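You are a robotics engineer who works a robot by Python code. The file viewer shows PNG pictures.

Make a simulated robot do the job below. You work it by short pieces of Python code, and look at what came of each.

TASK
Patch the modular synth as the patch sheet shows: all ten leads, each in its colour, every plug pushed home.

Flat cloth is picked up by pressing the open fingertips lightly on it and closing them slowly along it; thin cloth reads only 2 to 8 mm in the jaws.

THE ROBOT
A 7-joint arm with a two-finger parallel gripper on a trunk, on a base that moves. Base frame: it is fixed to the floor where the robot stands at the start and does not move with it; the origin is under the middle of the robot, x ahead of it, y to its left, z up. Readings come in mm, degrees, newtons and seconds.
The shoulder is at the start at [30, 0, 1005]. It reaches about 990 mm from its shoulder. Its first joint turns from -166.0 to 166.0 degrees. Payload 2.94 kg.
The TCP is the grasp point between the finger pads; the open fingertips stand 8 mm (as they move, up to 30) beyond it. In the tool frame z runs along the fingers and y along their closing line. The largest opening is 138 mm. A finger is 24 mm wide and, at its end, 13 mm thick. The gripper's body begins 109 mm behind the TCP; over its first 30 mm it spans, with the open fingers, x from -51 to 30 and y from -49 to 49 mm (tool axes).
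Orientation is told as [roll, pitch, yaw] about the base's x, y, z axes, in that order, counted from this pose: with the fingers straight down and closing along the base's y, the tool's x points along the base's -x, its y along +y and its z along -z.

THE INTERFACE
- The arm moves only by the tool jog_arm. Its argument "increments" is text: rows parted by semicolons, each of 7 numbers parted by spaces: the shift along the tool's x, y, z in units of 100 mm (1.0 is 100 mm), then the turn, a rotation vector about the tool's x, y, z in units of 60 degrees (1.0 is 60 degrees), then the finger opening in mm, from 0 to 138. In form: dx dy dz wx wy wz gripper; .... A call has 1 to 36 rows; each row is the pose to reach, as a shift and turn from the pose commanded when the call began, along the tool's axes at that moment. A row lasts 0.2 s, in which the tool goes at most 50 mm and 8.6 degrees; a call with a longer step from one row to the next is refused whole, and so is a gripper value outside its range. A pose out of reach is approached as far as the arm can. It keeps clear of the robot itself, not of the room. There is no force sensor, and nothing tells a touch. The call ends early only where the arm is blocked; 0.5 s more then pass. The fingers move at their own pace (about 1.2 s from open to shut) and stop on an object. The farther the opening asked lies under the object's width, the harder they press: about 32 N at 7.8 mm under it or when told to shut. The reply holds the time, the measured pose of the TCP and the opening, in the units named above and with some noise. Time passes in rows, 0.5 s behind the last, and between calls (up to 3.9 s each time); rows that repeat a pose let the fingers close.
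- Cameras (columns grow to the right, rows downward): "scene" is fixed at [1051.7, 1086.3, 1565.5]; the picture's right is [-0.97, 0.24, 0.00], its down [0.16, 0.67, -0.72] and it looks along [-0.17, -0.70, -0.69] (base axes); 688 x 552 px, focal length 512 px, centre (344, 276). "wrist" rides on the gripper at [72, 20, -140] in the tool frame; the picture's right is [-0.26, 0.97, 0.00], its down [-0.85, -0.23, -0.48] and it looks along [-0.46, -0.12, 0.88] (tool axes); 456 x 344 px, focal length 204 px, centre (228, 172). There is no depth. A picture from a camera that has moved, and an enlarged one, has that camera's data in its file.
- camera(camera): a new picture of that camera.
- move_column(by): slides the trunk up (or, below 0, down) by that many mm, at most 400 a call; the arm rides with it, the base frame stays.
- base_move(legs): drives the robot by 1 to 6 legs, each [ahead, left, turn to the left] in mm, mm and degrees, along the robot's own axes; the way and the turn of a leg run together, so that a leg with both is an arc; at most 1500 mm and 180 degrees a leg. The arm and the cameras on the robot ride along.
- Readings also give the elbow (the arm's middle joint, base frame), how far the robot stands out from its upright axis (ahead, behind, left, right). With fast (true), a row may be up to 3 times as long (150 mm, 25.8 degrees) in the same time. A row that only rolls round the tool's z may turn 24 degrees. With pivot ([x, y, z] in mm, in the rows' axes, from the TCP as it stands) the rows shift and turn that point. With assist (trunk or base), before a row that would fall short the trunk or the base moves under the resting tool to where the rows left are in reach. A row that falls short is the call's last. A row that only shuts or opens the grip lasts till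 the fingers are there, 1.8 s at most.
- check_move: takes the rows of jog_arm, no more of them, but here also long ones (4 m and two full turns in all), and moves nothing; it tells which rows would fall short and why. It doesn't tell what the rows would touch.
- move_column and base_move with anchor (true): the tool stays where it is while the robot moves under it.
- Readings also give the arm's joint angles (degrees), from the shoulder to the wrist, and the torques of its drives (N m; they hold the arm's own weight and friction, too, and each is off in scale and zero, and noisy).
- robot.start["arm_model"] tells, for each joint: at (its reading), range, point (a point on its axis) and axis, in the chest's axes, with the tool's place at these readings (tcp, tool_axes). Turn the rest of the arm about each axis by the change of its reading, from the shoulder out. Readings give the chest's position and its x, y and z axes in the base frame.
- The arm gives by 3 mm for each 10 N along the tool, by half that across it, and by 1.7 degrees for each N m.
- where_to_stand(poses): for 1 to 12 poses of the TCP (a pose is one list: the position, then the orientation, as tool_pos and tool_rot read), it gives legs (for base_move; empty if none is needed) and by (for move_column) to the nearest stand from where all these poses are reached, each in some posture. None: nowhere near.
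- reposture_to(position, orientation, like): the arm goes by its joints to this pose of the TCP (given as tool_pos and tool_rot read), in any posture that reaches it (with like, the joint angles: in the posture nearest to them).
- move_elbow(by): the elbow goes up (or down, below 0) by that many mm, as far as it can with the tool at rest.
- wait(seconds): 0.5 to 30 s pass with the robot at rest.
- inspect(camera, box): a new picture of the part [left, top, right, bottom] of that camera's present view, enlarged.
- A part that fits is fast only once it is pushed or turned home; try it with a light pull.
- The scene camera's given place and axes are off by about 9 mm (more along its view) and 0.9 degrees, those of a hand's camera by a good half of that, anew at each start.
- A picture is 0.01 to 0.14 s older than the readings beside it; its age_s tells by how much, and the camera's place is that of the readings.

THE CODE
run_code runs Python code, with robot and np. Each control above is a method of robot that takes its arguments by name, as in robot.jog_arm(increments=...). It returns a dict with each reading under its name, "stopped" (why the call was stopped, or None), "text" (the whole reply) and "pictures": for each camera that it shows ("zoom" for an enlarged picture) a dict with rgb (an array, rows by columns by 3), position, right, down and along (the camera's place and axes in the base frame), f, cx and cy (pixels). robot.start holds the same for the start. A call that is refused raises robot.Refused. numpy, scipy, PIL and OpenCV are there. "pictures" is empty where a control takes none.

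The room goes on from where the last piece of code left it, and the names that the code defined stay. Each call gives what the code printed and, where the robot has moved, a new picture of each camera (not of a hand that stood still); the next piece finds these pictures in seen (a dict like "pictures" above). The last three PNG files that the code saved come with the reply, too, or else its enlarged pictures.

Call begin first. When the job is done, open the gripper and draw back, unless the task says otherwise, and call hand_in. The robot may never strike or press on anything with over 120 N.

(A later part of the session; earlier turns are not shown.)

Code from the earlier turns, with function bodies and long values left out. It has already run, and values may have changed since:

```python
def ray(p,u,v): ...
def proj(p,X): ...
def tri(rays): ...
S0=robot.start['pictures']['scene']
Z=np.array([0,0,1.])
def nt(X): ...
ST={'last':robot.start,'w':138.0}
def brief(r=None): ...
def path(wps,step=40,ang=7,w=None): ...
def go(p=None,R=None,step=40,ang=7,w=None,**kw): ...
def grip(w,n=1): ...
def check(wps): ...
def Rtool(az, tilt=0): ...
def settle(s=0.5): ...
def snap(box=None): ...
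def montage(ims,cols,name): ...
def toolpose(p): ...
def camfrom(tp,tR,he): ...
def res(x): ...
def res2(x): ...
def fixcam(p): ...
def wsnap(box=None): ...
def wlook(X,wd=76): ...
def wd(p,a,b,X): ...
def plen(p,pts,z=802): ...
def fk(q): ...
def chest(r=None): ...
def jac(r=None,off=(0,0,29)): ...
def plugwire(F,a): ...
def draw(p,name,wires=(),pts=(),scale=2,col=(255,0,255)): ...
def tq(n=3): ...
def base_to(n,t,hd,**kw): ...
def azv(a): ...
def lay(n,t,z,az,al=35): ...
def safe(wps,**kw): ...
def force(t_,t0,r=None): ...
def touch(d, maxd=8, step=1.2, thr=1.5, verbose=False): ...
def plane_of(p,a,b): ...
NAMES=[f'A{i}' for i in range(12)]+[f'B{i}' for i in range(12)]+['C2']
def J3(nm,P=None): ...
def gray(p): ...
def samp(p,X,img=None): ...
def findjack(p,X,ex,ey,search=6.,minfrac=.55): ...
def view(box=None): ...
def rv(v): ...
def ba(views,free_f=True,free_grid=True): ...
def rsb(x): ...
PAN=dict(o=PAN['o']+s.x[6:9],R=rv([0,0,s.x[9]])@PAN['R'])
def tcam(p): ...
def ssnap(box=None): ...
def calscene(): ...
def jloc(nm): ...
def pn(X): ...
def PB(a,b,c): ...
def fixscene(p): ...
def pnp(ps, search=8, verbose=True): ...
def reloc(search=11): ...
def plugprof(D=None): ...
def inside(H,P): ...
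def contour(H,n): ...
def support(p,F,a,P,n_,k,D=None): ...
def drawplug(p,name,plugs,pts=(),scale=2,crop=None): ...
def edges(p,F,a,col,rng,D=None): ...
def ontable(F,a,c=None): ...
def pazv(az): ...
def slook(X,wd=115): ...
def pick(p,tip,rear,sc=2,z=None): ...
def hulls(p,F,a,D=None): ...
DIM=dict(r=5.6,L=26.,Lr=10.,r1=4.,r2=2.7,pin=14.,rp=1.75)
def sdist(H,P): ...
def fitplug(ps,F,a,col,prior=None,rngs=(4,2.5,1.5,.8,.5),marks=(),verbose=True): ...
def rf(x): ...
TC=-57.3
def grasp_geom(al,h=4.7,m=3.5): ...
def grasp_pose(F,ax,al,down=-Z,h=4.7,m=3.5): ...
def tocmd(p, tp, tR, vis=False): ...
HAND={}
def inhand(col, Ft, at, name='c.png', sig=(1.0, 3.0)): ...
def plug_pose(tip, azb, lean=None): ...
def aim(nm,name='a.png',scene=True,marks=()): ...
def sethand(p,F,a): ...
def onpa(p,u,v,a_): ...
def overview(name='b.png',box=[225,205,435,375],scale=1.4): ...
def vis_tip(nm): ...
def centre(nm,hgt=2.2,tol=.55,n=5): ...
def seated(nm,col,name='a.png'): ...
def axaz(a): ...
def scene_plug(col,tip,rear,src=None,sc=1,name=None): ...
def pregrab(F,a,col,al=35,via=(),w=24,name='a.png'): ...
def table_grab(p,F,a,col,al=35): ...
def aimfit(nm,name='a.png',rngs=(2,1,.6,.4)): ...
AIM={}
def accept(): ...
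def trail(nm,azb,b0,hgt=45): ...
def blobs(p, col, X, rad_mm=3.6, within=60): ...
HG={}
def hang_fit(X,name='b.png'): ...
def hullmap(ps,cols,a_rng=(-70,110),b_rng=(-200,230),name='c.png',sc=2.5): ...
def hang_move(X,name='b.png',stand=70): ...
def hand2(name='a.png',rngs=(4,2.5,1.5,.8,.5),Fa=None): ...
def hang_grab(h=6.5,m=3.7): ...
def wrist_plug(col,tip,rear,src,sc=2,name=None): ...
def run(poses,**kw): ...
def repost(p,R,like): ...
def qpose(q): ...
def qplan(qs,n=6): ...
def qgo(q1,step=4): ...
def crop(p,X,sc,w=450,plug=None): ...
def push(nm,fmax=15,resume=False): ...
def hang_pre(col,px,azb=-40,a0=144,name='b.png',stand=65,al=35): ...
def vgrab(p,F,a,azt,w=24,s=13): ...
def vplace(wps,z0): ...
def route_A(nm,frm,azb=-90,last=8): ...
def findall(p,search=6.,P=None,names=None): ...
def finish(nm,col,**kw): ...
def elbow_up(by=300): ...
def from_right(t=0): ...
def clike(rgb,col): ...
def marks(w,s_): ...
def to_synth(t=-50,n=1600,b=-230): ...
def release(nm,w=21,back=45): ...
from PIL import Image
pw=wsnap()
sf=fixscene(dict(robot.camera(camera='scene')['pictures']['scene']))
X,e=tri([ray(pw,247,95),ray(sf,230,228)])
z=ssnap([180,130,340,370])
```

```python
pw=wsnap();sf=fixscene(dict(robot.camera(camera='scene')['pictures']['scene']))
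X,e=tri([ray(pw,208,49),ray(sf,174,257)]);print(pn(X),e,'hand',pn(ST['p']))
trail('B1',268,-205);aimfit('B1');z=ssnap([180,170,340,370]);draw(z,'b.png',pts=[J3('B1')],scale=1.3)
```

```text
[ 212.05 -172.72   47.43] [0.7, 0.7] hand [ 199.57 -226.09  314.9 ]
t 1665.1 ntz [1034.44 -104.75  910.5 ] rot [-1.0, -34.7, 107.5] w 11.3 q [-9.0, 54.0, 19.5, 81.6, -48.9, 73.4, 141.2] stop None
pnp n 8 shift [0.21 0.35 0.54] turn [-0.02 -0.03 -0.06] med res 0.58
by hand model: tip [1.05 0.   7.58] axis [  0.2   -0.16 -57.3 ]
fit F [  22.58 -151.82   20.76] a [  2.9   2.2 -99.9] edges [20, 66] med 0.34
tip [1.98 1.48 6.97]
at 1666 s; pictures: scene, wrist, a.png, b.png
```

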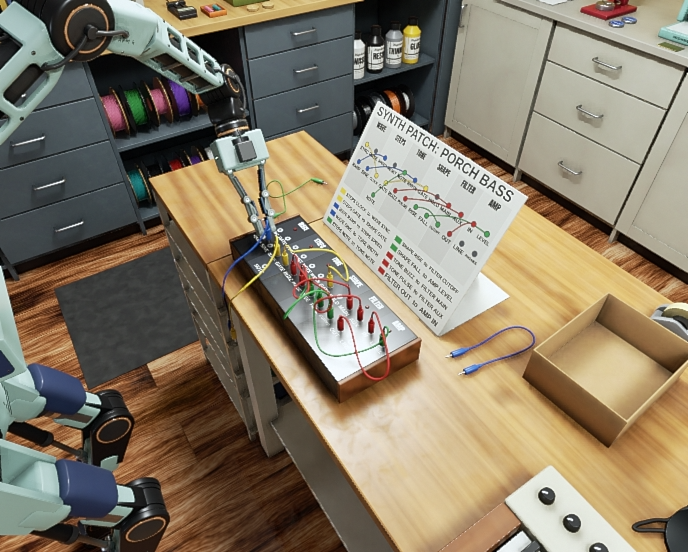

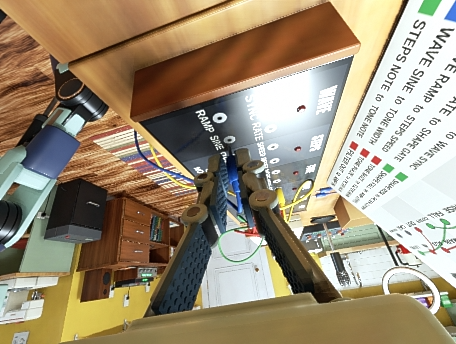

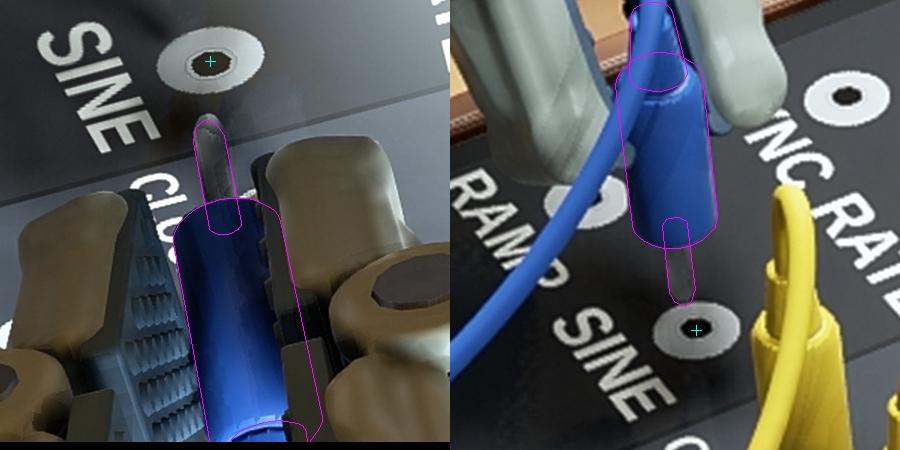

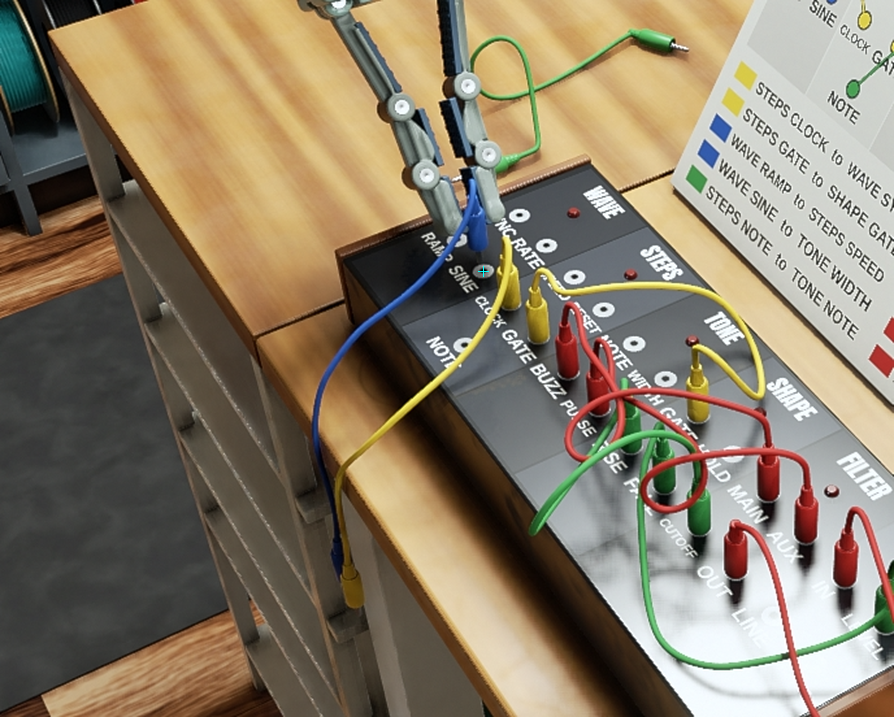

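```python
montage([drawplug(AIM['pz'],None,[],pts=[J3('B1')],scale=2.5,crop=(AIM['F']+AIM['a']*6,500,600)),drawplug(AIM['ps'],None,[],pts=[J3('B1')],scale=4,crop=(AIM['F']+AIM['a']*6,500,600))],2,'a.png')
```

```text
at 1666 s; pictures: a.png
```

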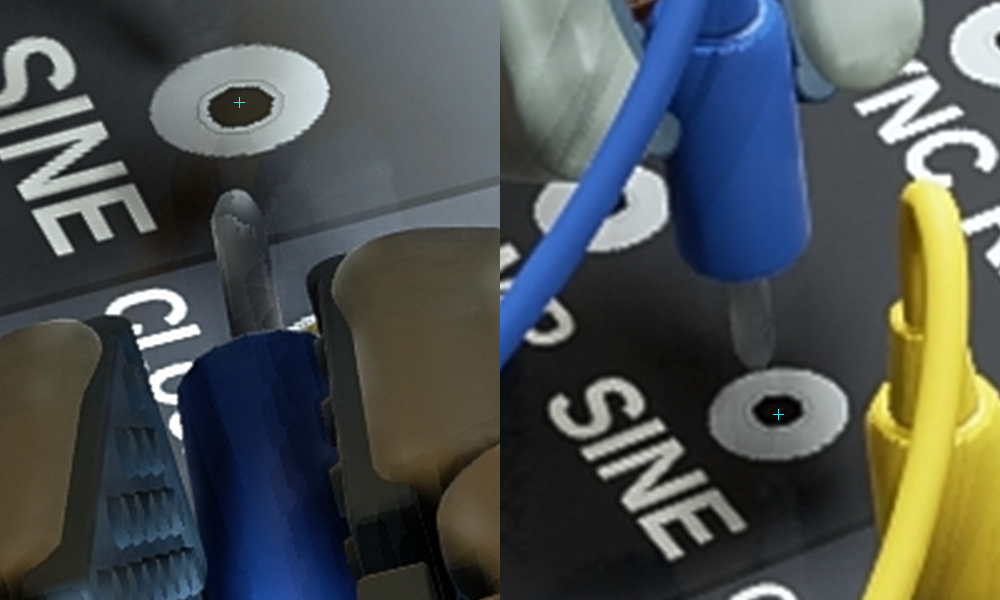

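```python
pz,ps_=AIM['pz'],AIM['ps'];C=AIM['F']+AIM['a']*6
u1=(np.array([237.5,213])-[250,300])/2.5+proj(pz,C);u2=(np.array([754.5,348])-[750,300])/4+proj(ps_,C)
j1=(np.array([240,103])-[250,300])/2.5+proj(pz,C);j2=(np.array([778,412])-[750,300])/4+proj(ps_,C)
Xs,e=tri([ray(pz,*u1),ray(ps_,*u2)]);Xj,e2=tri([ray(pz,*j1),ray(ps_,*j2)])
print('sphere',(Xs-J3('B1'))@PAN['R'],e,'jack',(Xj-J3('B1'))@PAN['R'],e2)
print('fit',(AIM['F']+AIM['a']*(DIM['pin']-1.75)-J3('B1'))@PAN['R'])
Fh=pz['vp']+pz['vR']@HAND['F'];ah=pz['vR']@HAND['a'];print('hand',(Fh+ah*(DIM['pin']-1.75)-J3('B1'))@PAN['R'])
```

```text
sphere [1.5  0.34 8.49] [0.0, 0.0] jack [ 0.   -0.02  0.15] [0.0, 0.0]
fit [1.93 1.44 8.71]
hand [1.05 0.01 9.33]
at 1666 s; pictures: none, as the robot has not moved
```

```python
sethand(pz,Xs-ah*(DIM['pin']-1.75),ah)
finish('B1','b');z=ssnap([180,170,340,370]);draw(z,'b.png',pts=[J3('B1')],scale=1.3)
```

```text
hand [ 0.56  0.28 38.46] 34.7
centre [1.54 0.5  6.63]
centre [-1.07  0.37  2.07]
centre [ 0.24 -0.35  1.92]
N/depth 0/-1.7 1/-3.0 2/-3.9 2/-6.2 4/-8.0 6/-8.9 7/-9.8 7/-12.2 7/-14.1 10/-14.4 15/-14.6 tip [ -0.05   0.59 -14.56] f [-0.27 -0.98 14.89]
pull 2.8 N, tip [  0.04   0.34 -14.38]
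pressed again 9.9 [ -0.01   0.47 -14.48]
B1 seat [-0.21  0.26  0.13] [ -0.36   0.46 -57.3 ]
at 1700 s; pictures: scene, wrist, a.png, b.png
```

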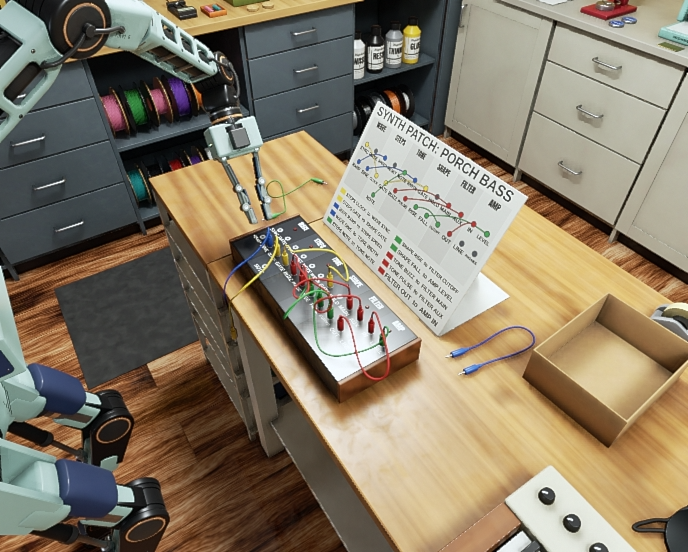

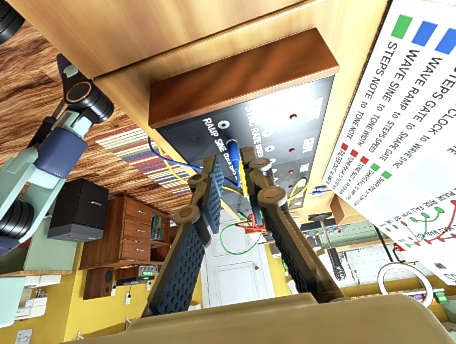

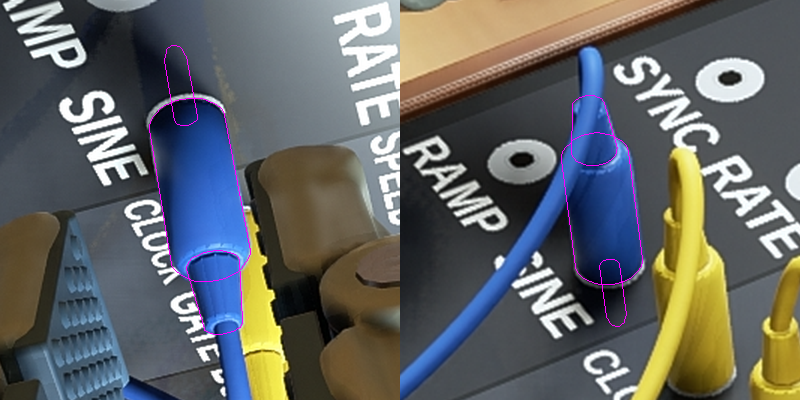

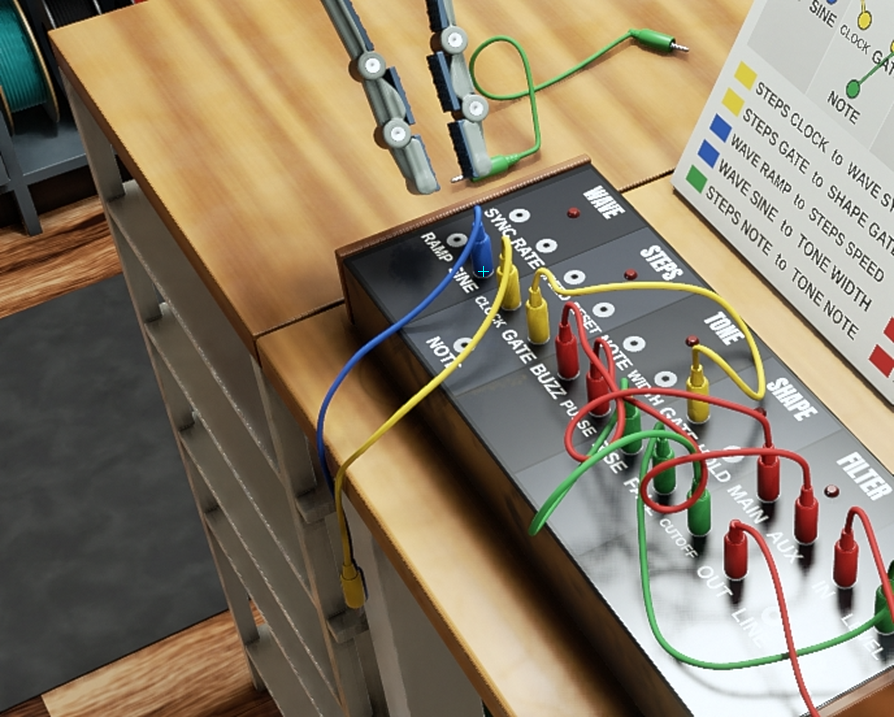

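```python
sf=fixscene(dict(S0));print('edge crossing',pn(onpa(sf,180+325/1.3/4.3,170+470/1.3/4.3,141)),'plug guess',pn(onpa(sf,236,333,135)),'yellow',pn(onpa(sf,234,333,143)))
safe([(ST['p']+Z*40,None),(PB(205,-170,110),Rtool(100,35))],step=25,w=40);settle()
base_to(1610,40,180,anchor=True);reloc();elbow_up()
X=PB(138,-145,-175);HG.update(col='b',azb=-25,al=35)
gp,gR=grasp_pose(X-Z*13,-Z,35,down=-pazv(-25),h=6);pre=gp+pazv(-25)*85
w=[(PB(225,pn(pre)[1],-10),Rtool(115,35)),(pre,gR)];print(pn(pre),check(w+[(gp,gR)]))
```

```text
edge crossing [141.    -0.58 148.87] plug guess [ 135.   -146.18 -204.04] yellow [ 143.   -132.57 -184.87]
base [1611.88   37.53    0.  ] -180.3 None [433.0, 283.0, 355.0, 283.0] chest [1508.6, 576.8, 1161.0]
pnp n 6 shift [0.15 0.24 0.55] turn [-0.02  0.05 -0.07] med res 0.4
panel [1015.06   69.57  858.31] -0.4568189610044753
elbow [1394.76  -67.52 1451.2 ] [-27.7, 32.1, 17.3, 112.5, -41.7, 66.2, 151.3]
[ 231.51 -188.11 -156.38] every row is in reach
at 1707 s; pictures: scene, wrist
```

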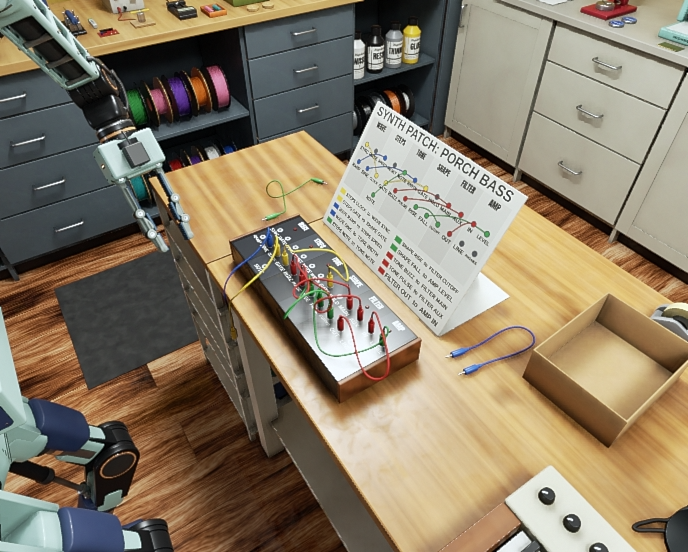

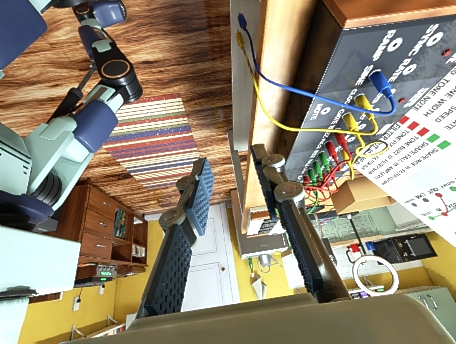

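```python
pw0=wsnap()
print('blue',pn(onpa(pw0,242,21,138)),'yellow',pn(onpa(pw0,240,42,140)))
run(path(w,step=25,w=40));settle(1);brief();pw1=wsnap()
Image.fromarray(pw1['rgb']).resize((1368,1032),Image.LANCZOS).save('a.png')
```

```text
blue [ 138.   -120.65 -208.08] yellow [ 140.    -81.51 -214.25]
t 1712.1 ntz [1244.75 -118.38  701.9 ] rot [0.0, -34.9, 173.9] w 39.9 q [-102.8, 90.1, -46.0, 126.1, -48.8, -21.7, 163.1] stop None
at 1712 s; pictures: scene, wrist, a.png
```

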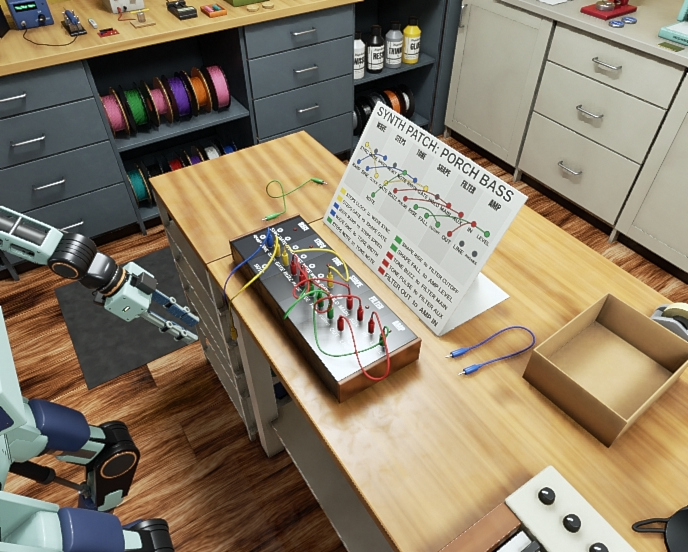

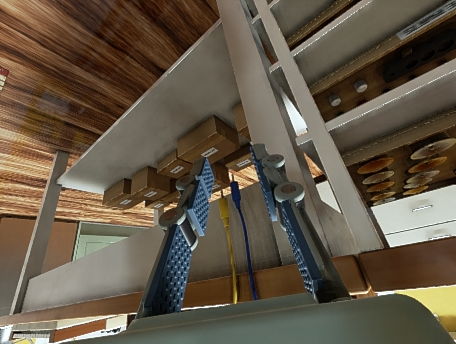

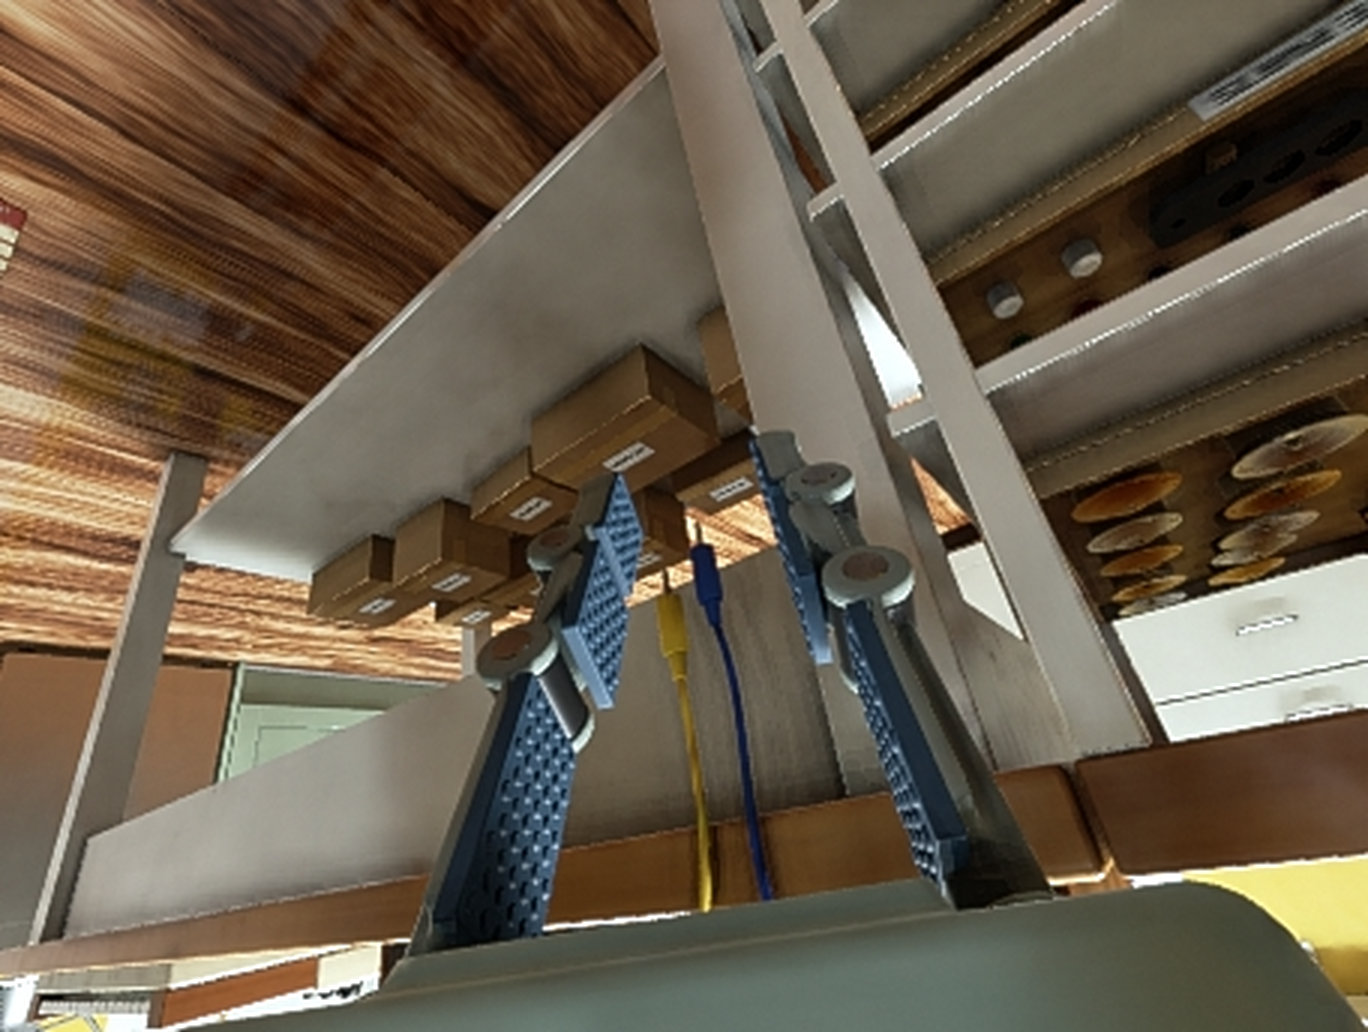

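```python
Xb,e=tri([ray(pw0,242,21),ray(pw1,235,191)]);print('blue',pn(Xb),e)
Xy,e=tri([ray(pw0,240,42),ray(pw1,224,208)]);print('yellow',pn(Xy),e)
print([j['range'] for j in robot.start['arm_model']['joints']] if 'joints' in robot.start['arm_model'] else robot.start['arm_model'])
pz1=wlook(Xb,110);ps_=slook(Xb)
montage([drawplug(pz1,None,[(Xb-Z*13,-Z),(Xy-Z*13,-Z)],scale=1.5,crop=(Xb,500,500)),drawplug(ps_,None,[(Xb-Z*13,-Z),(Xy-Z*13,-Z)],scale=2,crop=(Xb,500,500))],2,'a.png')
print(nt(ST['last']['elbow']),ST['last']['chest position'])
```

```text
blue [ 142.19 -131.8  -186.2 ] [0.0, 0.0]
yellow [ 148.01 -111.96 -166.88] [1.9, 1.9]
{'at': [19.61, 3.07, -0.64, 96.6, 0.01, 80.33, -20.25], 'range': [[-164.0, 164.0], [-84.0, 118.0], [-147.0, 147.0], [2.0, 147.0], [-164.0, 164.0], [-115.0, 115.0], [-172.0, 172.0]], 'point': [[30.0, 0.0, -140.0], [30.0, 0.0, 0.0], [35.4, -1.9, 107.8], [80.2, -18.3, 357.7], [189.2, -58.5, 372.6], [409.3, -139.7, 332.6], [409.3, -139.7, 262.6]], 'axis': [[0.0, 0.0, -1.0], [0.3355, 0.942, 0.0], [0.0504, -0.0179, 0.9986], [0.3461, 0.9382, -0.0006], [0.9249, -0.3412, -0.1679], [0.3461, 0.9382, -0.0003], [-0.0001, -0.0003, -1.0]], 'slides': [False, False, False, False, False, False, False], 'tcp': [409.3, -139.8, 60.6], 'tool_axes': [[-1.0, 0.0, 0.0001], [0.0, 1.0, -0.0003], [-0.0001, -0.0003, -1.0]]}
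[1635.48 -315.45 1133.2 ] [1507.9, 576.0, 1159.7]
at 1712 s; pictures: a.png
```

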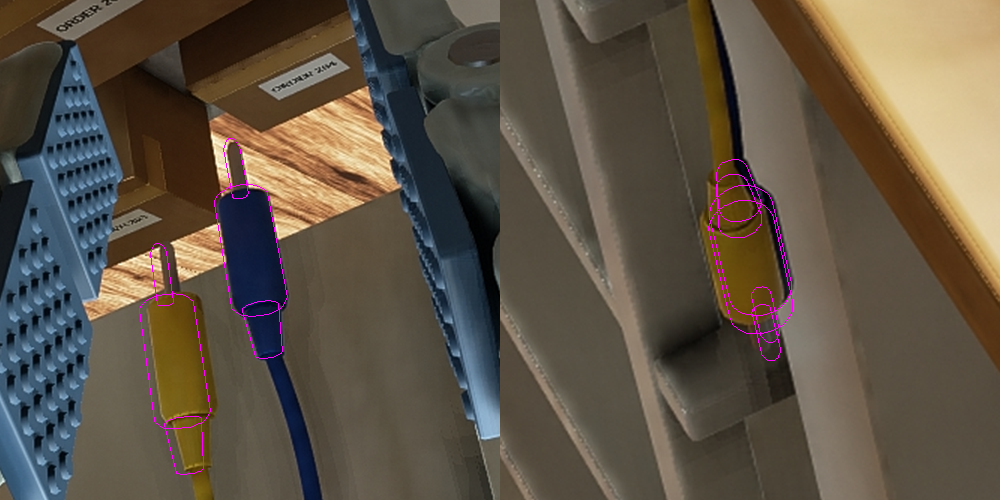

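```python
azb=-30;HG.update(azb=azb)
gp,gR=grasp_pose(Xb-Z*13,-Z,35,down=-pazv(azb),h=6.5,m=3.7);lat=pazv(azb+90)
safe([(gp+pazv(azb)*40-lat*25,gR)],step=15,w=40);settle(1.5);brief();pz2=wlook(Xb,110)
safe([(gp+pazv(azb)*40+lat*0,gR)],step=15,w=40);settle(1.5);pz3=wlook(Xb,110)
Fb,ab=fitplug([pz1,pz2,pz3],Xb-Z*13,-Z,'b',rngs=(3,2.5,1.5,.8,.5))
Fy,ay=fitplug([pz1,pz3,ps_],Xy-Z*13,-Z,'y',rngs=(5,4,2.5,1.5,.8,.5))
montage([drawplug(q_,None,[(Fb,ab),(Fy,ay)],scale=1.4,crop=(Xb,450,450)) for q_ in (pz1,pz2,pz3)],3,'a.png')
```

```text
t 1715.0 ntz [1193.91 -113.73  690.3 ] rot [0.1, -34.9, 168.9] w 39.9 q [-86.3, 83.9, -41.5, 118.2, -44.0, -11.4, 149.3] stop None
fit F [ 136.92 -128.07 -199.22] a [-19.7  15.  -96.9] edges [73, 64, 71] med 1.0
fit F [ 148.24 -114.44 -178.96] a [  -2.4    0.5 -100. ] edges [76, 64, 59] med 0.58
at 1717 s; pictures: scene, wrist, a.png
```

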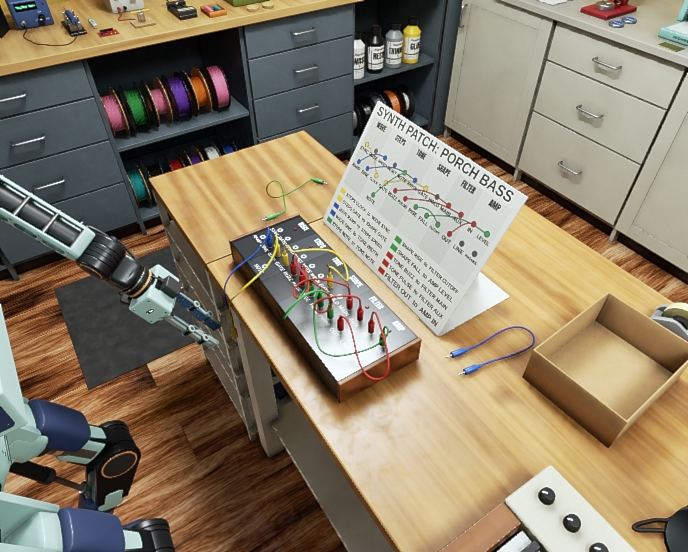

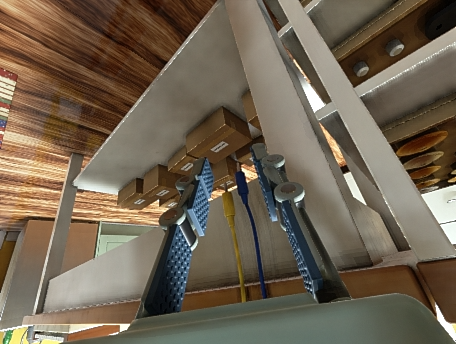

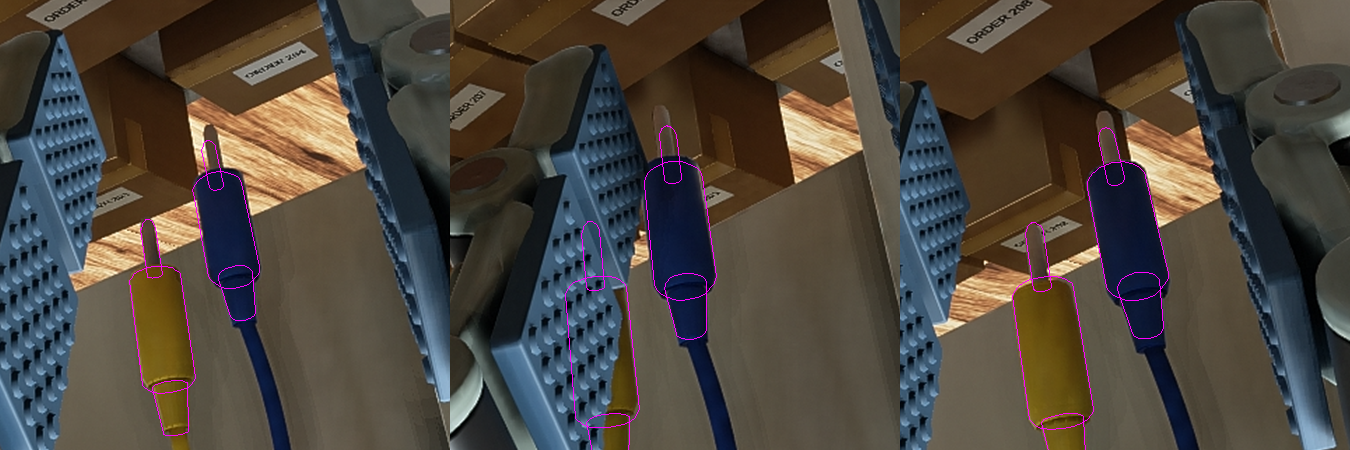

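```python
def mk(p,uv,X=Xb,sc=1.4,c=225): return (np.array(uv)-c)/sc+proj(p,X)
tipb,e1=tri([ray(pz1,*mk(pz1,(209,126))),ray(pz2,*mk(pz2,(209,107))),ray(pz3,*mk(pz3,(204,111)))])
endb,e2=tri([ray(pz1,*mk(pz1,(243,325))),ray(pz2,*mk(pz2,(244,345))),ray(pz3,*mk(pz3,(252,350)))])
print(pn(tipb),e1,pn(endb),e2,np.linalg.norm(tipb-endb))
from scipy.optimize import least_squares
obs=[(pz1,mk(pz1,(209,126)),mk(pz1,(243,325))),(pz2,mk(pz2,(209,107)),mk(pz2,(244,345))),(pz3,mk(pz3,(204,111)),mk(pz3,(252,350)))]
def res(x):
    a=np.r_[x[3:5],-1];a/=np.linalg.norm(a);F=x[:3]
    r=[np.r_[proj(p,F+a*13.8)-u,proj(p,F-a*36)-v] for p,u,v in obs]
    return np.r_[np.concatenate(r),(proj(pw0,F-a*13)-[242,21])*1.5,x[3:5]/.05]
o=least_squares(res,np.r_[Xb-Z*13,0,0]);Fb=o.x[:3];ab=np.r_[o.x[3:5],-1];ab/=np.linalg.norm(ab);print(pn(Fb),ab@PAN['R'],o.fun.round(1))
montage([drawplug(q_,None,[(Fb,ab),(Fy,ay)],scale=1.4,crop=(Xb,450,450)) for q_ in (pz1,pz2,pz3,ps_)],4,'a.png')
```

```text
[ 142.6  -132.53 -211.35] [0.1, 0.3, 0.4] [ 140.48 -130.79 -162.53] [0.4, 0.3, 0.7] 48.90031434474595
[ 142.04 -132.07 -197.91] [ 0.   -0.01 -1.  ] [-0.3  0.2  1.1  1.4  0.6  1.1  0.   1.4 -0.3 -1.4 -0.9 -2.4  0.4  0.4  0.1 -0.1]
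at 1717 s; pictures: a.png
```

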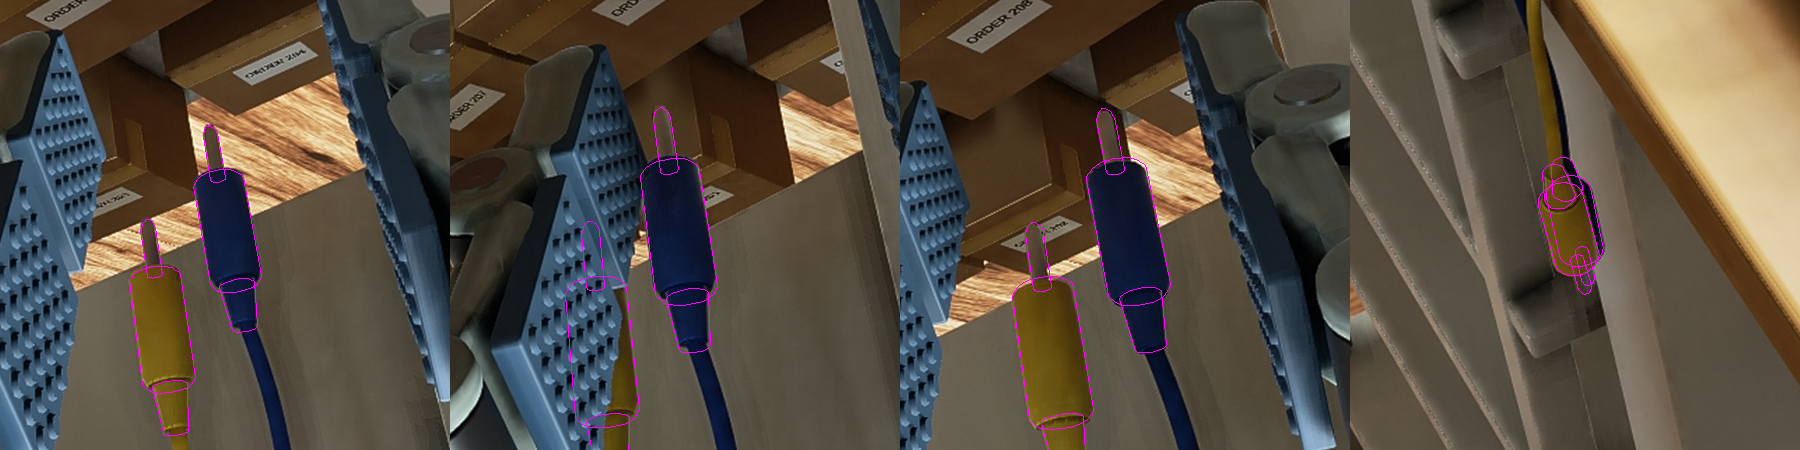

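```python
gp,gR=grasp_pose(Fb,ab,35,down=-pazv(azb),h=6.5,m=3.7);cp,cR=tocmd(pz3,gp,gR)
safe([(cp+pazv(azb)*25-lat*8.5,cR),(cp-lat*8.5,cR)],step=5,w=26);settle(.5);za=wsnap([180,125,290,208])
go(cp,cR,step=3);settle(2);brief();pz=wsnap([195,135,271,192]);ps_=slook(Fb)
montage([drawplug(za,None,[(Fb,ab)],scale=1.3),drawplug(pz,None,[(Fb,ab)],scale=1.3),drawplug(ps_,None,[(Fb,ab)],scale=2,crop=(Fb-10*ab,447,447))],3,'a.png')
```

```text
t 1725.4 ntz [1170.76  -72.6   691.9 ] rot [0.1, -34.9, 169.0] w 25.5 q [-83.6, 88.3, -45.4, 119.6, -40.4, -18.9, 144.4] stop None
at 1727 s; pictures: scene, wrist, a.png
```

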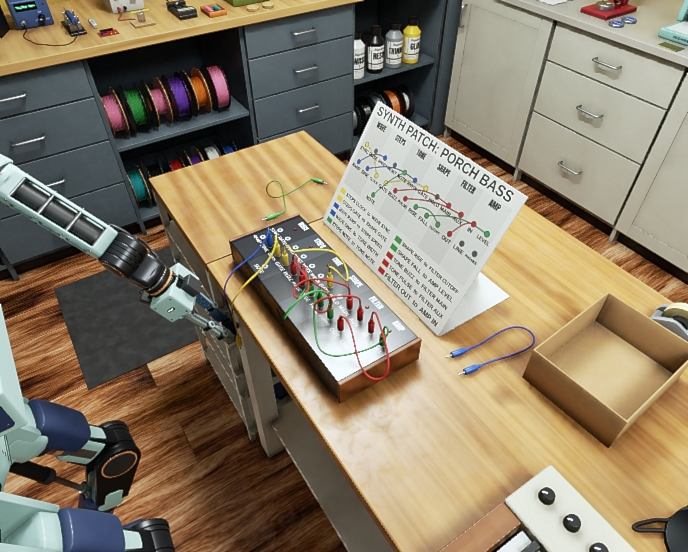

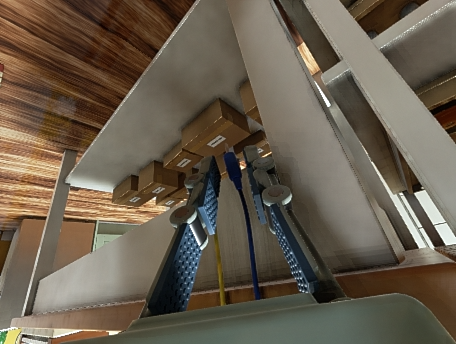

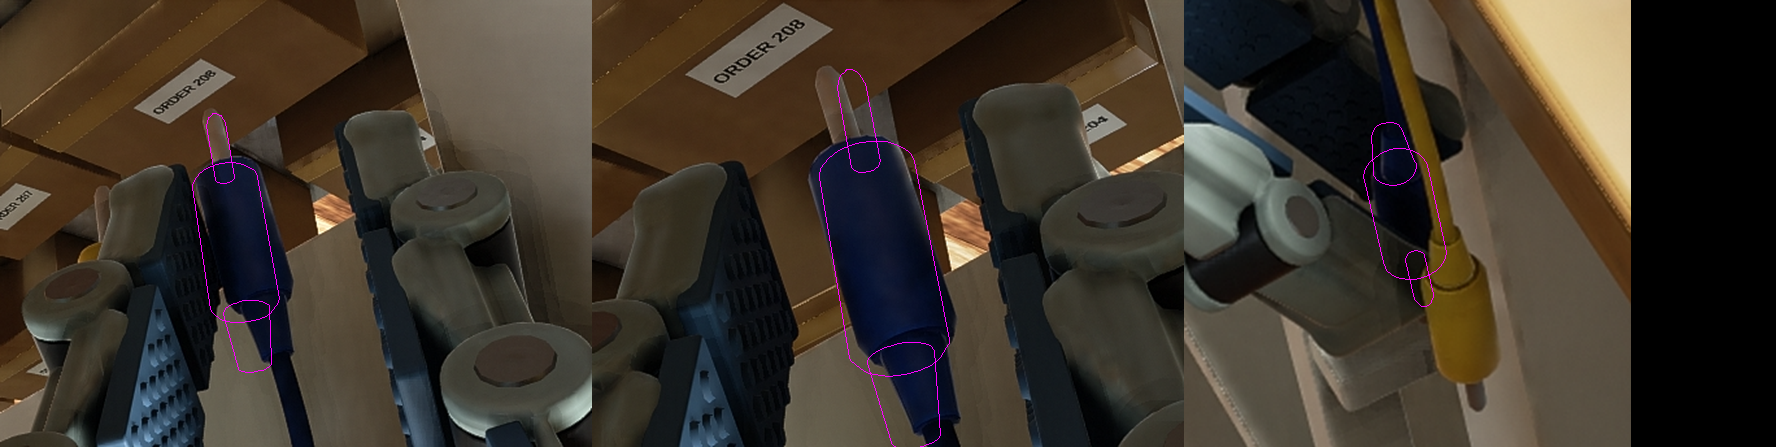

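```python
grip(16);grip(0);settle();print('width',ST['last']['width'])
Ft,at,_=grasp_geom(35,6.5,3.7);Ft[1]=.35;HAND.update(F=Ft,a=at,col='b')
bh=pn(ST['p']+ST['R']@HAND['F']);print(bh)
safe([plug_pose(PB(185,bh[1]-20,bh[2]+5),azb),plug_pose(PB(195,-165,-110),-45),plug_pose(PB(190,-165,-50),-60)],step=12,ang=4);settle();brief()
p=snap([195,135,271,192]);drawplug(tcam(p),'a.png',[(HAND['F'],HAND['a'])],scale=1.5)
```

```text
width 11.9
[ 141.18 -133.42 -199.01]
t 1739.6 ntz [1213.19 -111.08  854.7 ] rot [0.1, -35.0, 138.9] w 11.9 q [-63.7, 45.6, -21.5, 119.1, -34.8, 33.1, 138.8] stop None
at 1740 s; pictures: scene, wrist, a.png
```

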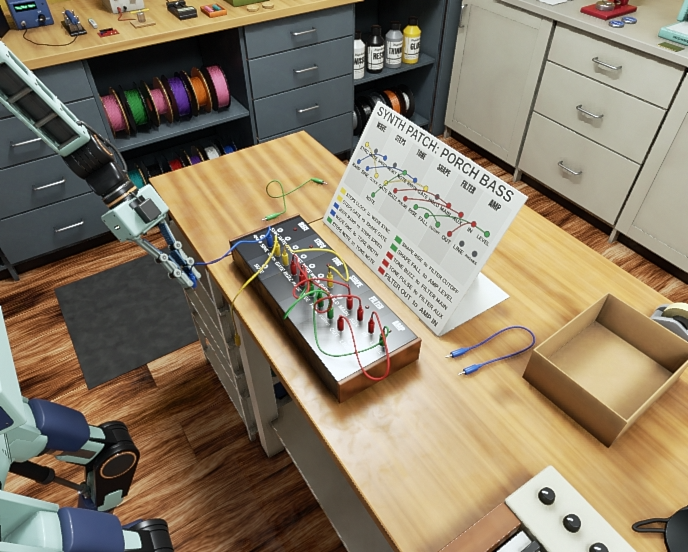

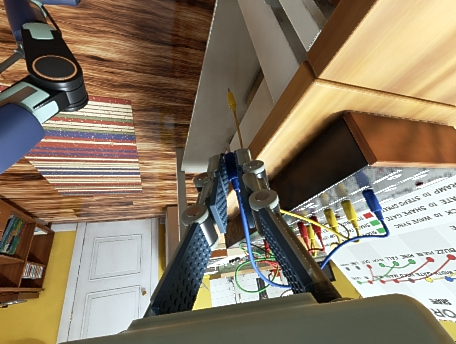

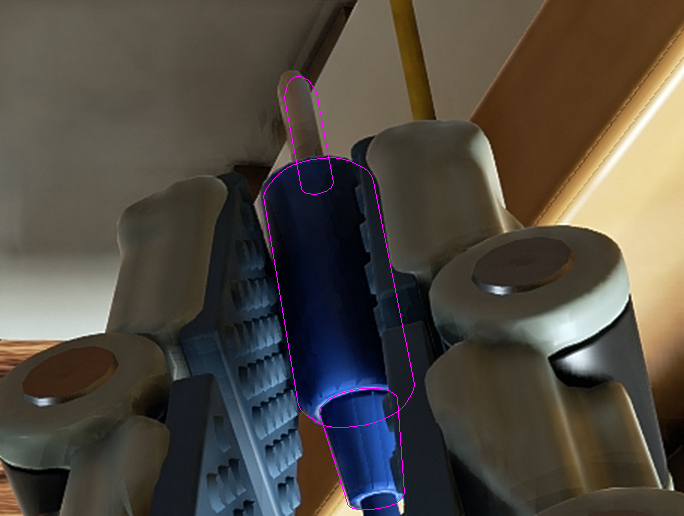

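```python
safe([plug_pose(PB(170,-180,20),-75),plug_pose(PB(130,-195,55),-85)],step=15,ang=4)
base_to(1590,-40,180,anchor=True);elbow_up()
safe([plug_pose(PB(100,-203,65),-85),plug_pose(PB(20,-213,100),-90),plug_pose(PB(-30,-166,130),-90),plug_pose(PB(-28,-100,115),-90),plug_pose(PB(-25,-60,90),-90)],step=15,ang=4);settle(1);reloc();brief()
z1=overview('a.png',[225,190,385,340],1.5);z2=wsnap([140,20,330,163]);draw(z2,'b.png',pts=[J3(n) for n in NAMES],scale=2)
```

```text
base [1588.72  -34.57    0.  ] -180.0 None [488.0, 283.0, 326.0, 283.0] chest [1511.9, 494.3, 1161.4]
elbow [1384.24 -198.25 1433.3 ] [-44.3, 36.0, -13.7, 106.3, -26.9, 58.5, 135.2]
pnp n 5 shift [0.47 0.53 0.34] turn [ 0.01 -0.03  0.05] med res 0.3
panel [1014.63   69.02  857.98] -0.5028997373785541
t 1754.6 ntz [988.53  -8.43 994.8 ] rot [0.0, -35.1, 108.8] w 11.9 q [-23.1, 46.7, -16.0, 79.1, -25.2, 65.1, 114.2] stop None
at 1755 s; pictures: scene, wrist, a.png, b.png
```

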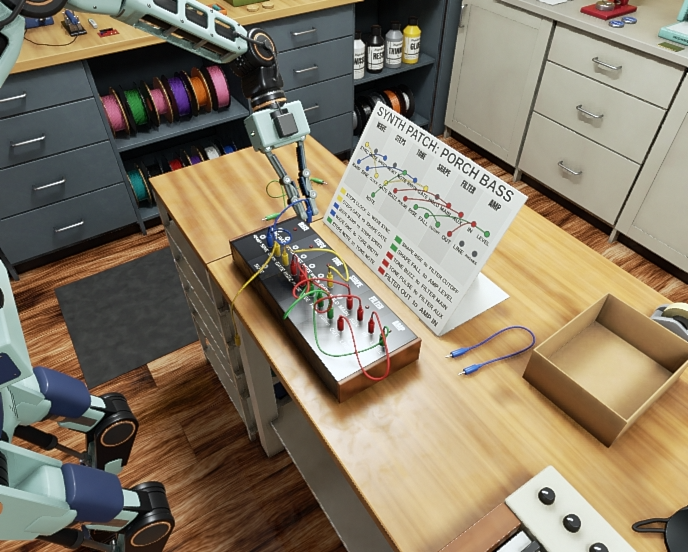

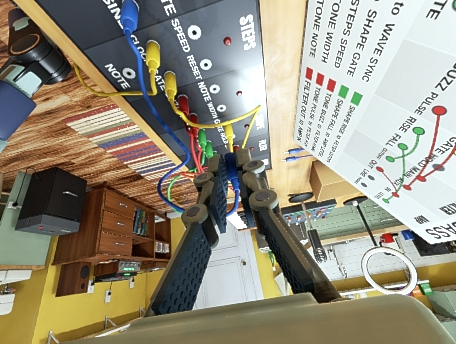

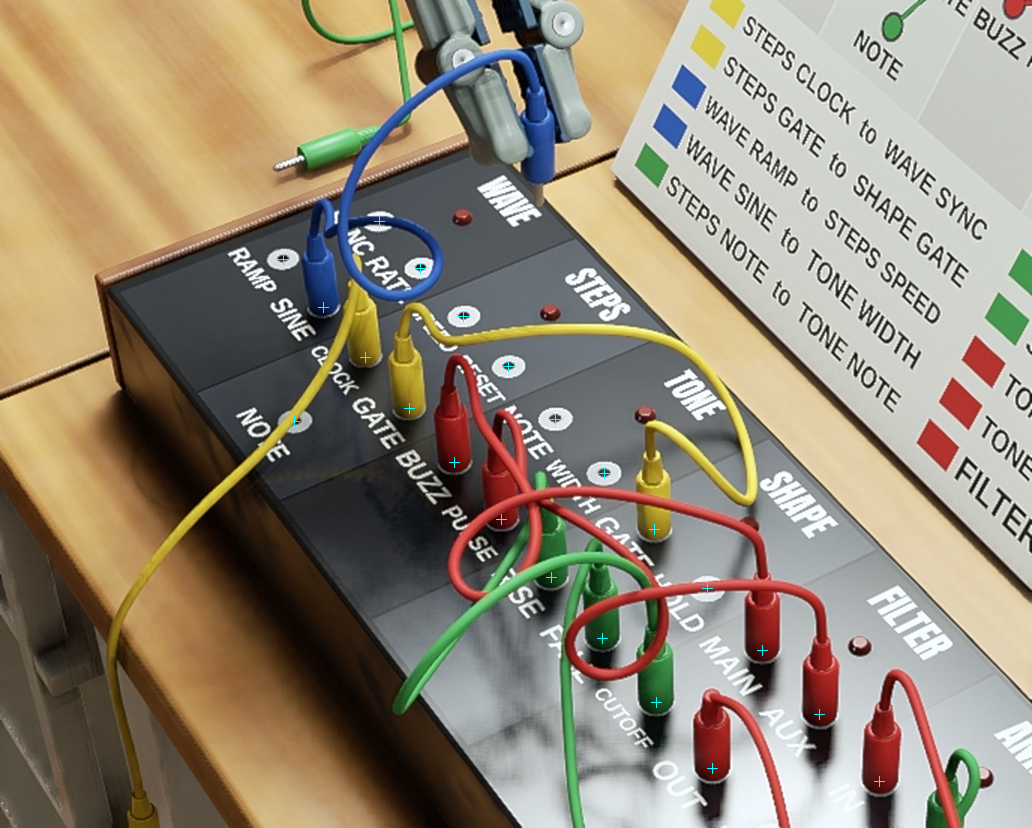

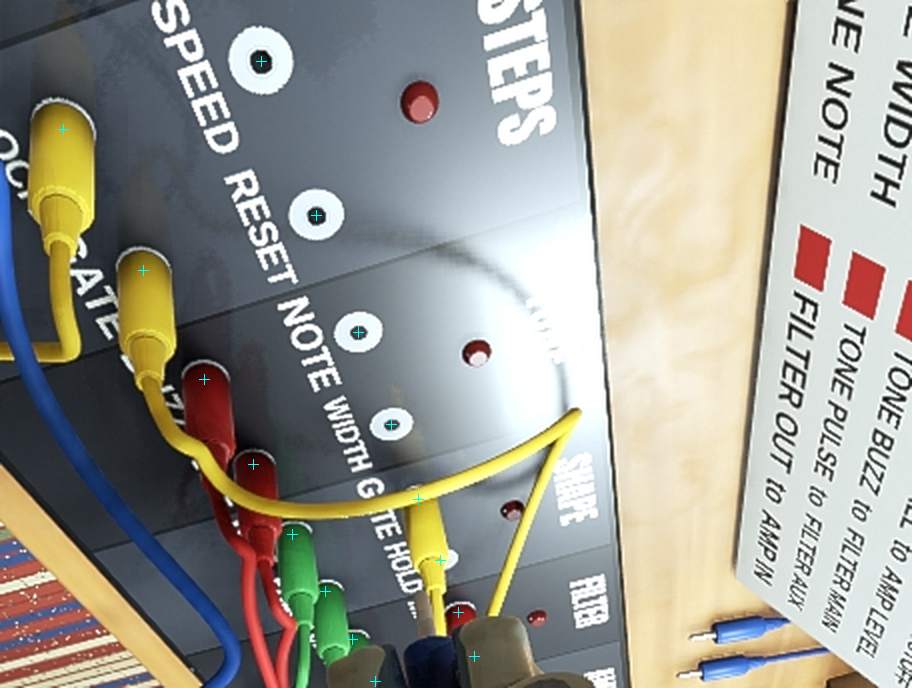

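```python
def curve3(p1,c1,s1,p2,c2,s2):
    c2=np.array(c2,float);d=np.r_[0,np.cumsum(np.linalg.norm(np.diff(c2,axis=0),axis=1))];u=np.linspace(0,d[-1],300);C=np.c_[np.interp(u,d,c2[:,0]),np.interp(u,d,c2[:,1])]/s2
    for q in c1:
        r1=ray(p1,*(np.array(q)/s1));best=min(((tri([r1,ray(p2,*c)])) for c in C),key=lambda t:t[1][0]);print(q,pn(best[0]).round(),best[1])
curve3(z2,[(200,455),(270,508),(340,513),(410,503),(500,468),(570,420)],2,z1,[(415,306),(440,338),(500,335),(560,328),(620,330),(680,342),(725,385),(750,440),(752,495)],1.5)
```

```text
(200, 455) [ 15. -72.  47.] [0.0, 0.0]
(270, 508) [  6. -54.  51.] [0.1, 0.1]
(340, 513) [ -8. -46.  52.] [0.1, 0.1]
(410, 503) [-25. -41.  50.] [0.0, 0.0]
(500, 468) [-48. -34.  41.] [0.1, 0.1]
(570, 420) [-68. -24.  23.] [0.0, 0.0]
at 1755 s; pictures: none, as the robot has not moved
```

```python
safe([plug_pose(PB(-23,-70,88),-90),plug_pose(PB(-23,-70,13),-90)],step=10);settle();z1=ssnap([225,190,385,340])
safe([plug_pose(PB(-22,-20,12),-90),plug_pose(J3('A5')+Z*8,-90)],step=6);settle(1);brief();aimfit('A5');z2=ssnap([225,190,385,340]);montage([z1,z2],2,'b.png')
```

```text
t 1761.1 ntz [992.05  33.48 912.1 ] rot [0.0, -35.1, 108.7] w 11.9 q [-19.7, 53.0, -16.3, 83.0, -26.9, 54.4, 116.9] stop None
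pnp n 7 shift [ 0.35 -0.24  0.  ] turn [ 0.05 -0.04 -0.05] med res 0.52
by hand model: tip [-0.93 -1.42  7.83] axis [ -0.04   0.05 -57.3 ]
fit F [-21.73 -19.2   21.71] a [  1.1  -3.  -99.9] edges [20, 47] med 0.41
tip [-0.59 -2.62  7.92]
at 1761 s; pictures: scene, wrist, a.png, b.png
```

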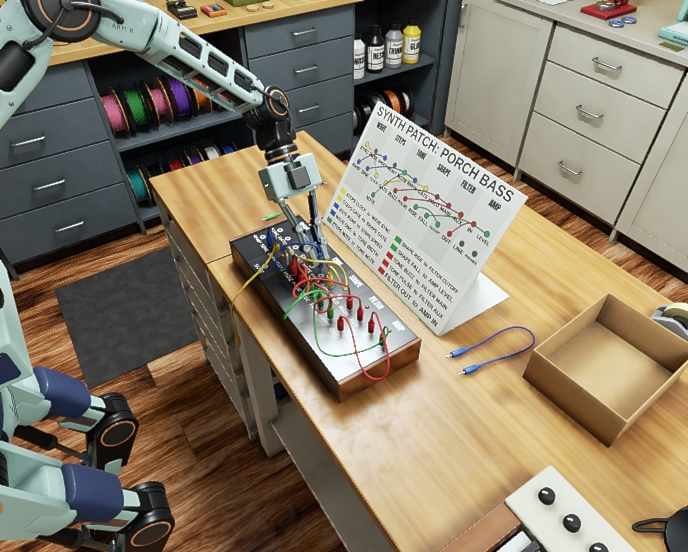

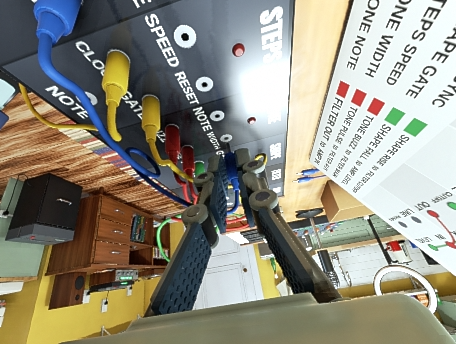

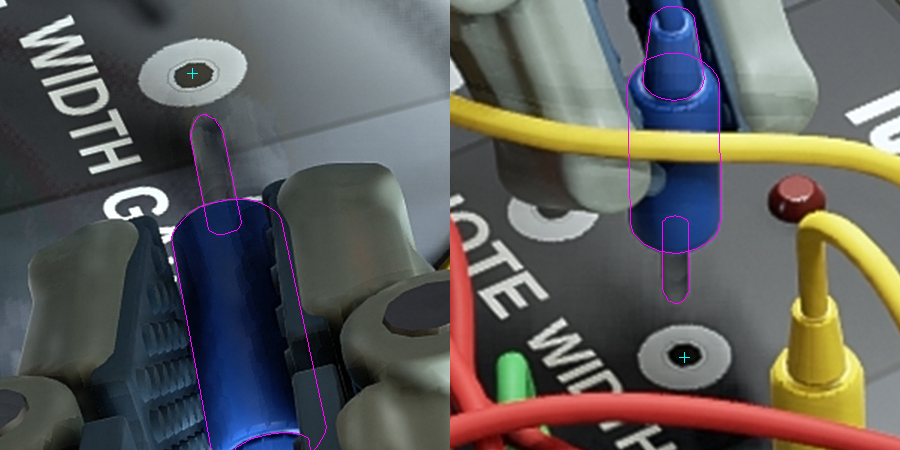

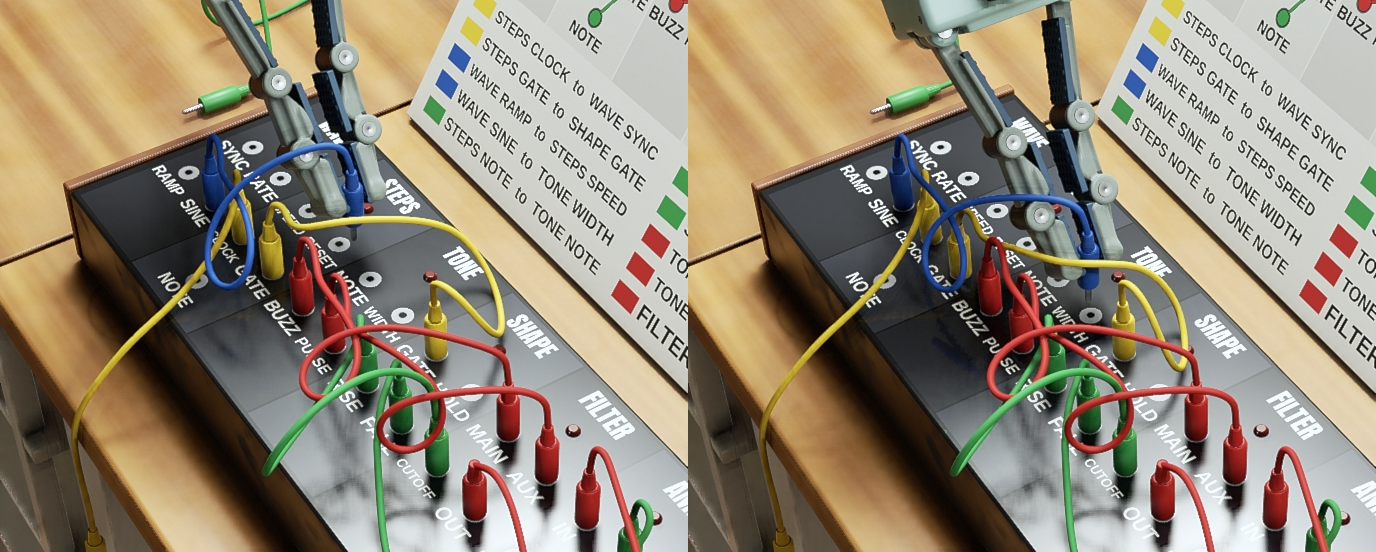

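```python
accept();go(*plug_pose(J3('A5')+Z*6,-90),step=4);settle()
finish('A5','b');z=overview('b.png',[225,190,385,340],1.5)
```

```text
hand [ 4.52  0.16 35.57] 36.8
centre [-0.97 -1.49  5.98]
centre [0.46 0.09 2.  ]
N/depth 1/-2.3 3/-3.5 4/-4.7 2/-7.1 5/-7.8 6/-8.5 8/-9.3 7/-12.5 9/-13.8 13/-13.8 tip [  0.01   0.11 -13.75] f [ 1.92 -0.55 12.95]
pull 2.8 N, tip [  0.01   0.04 -13.78]
pressed again 9.3 [ -0.     0.13 -13.76]
A5 seat [-0.08  0.1   0.05] [ -0.73   0.49 -57.29]
at 1790 s; pictures: scene, wrist, a.png, b.png
```

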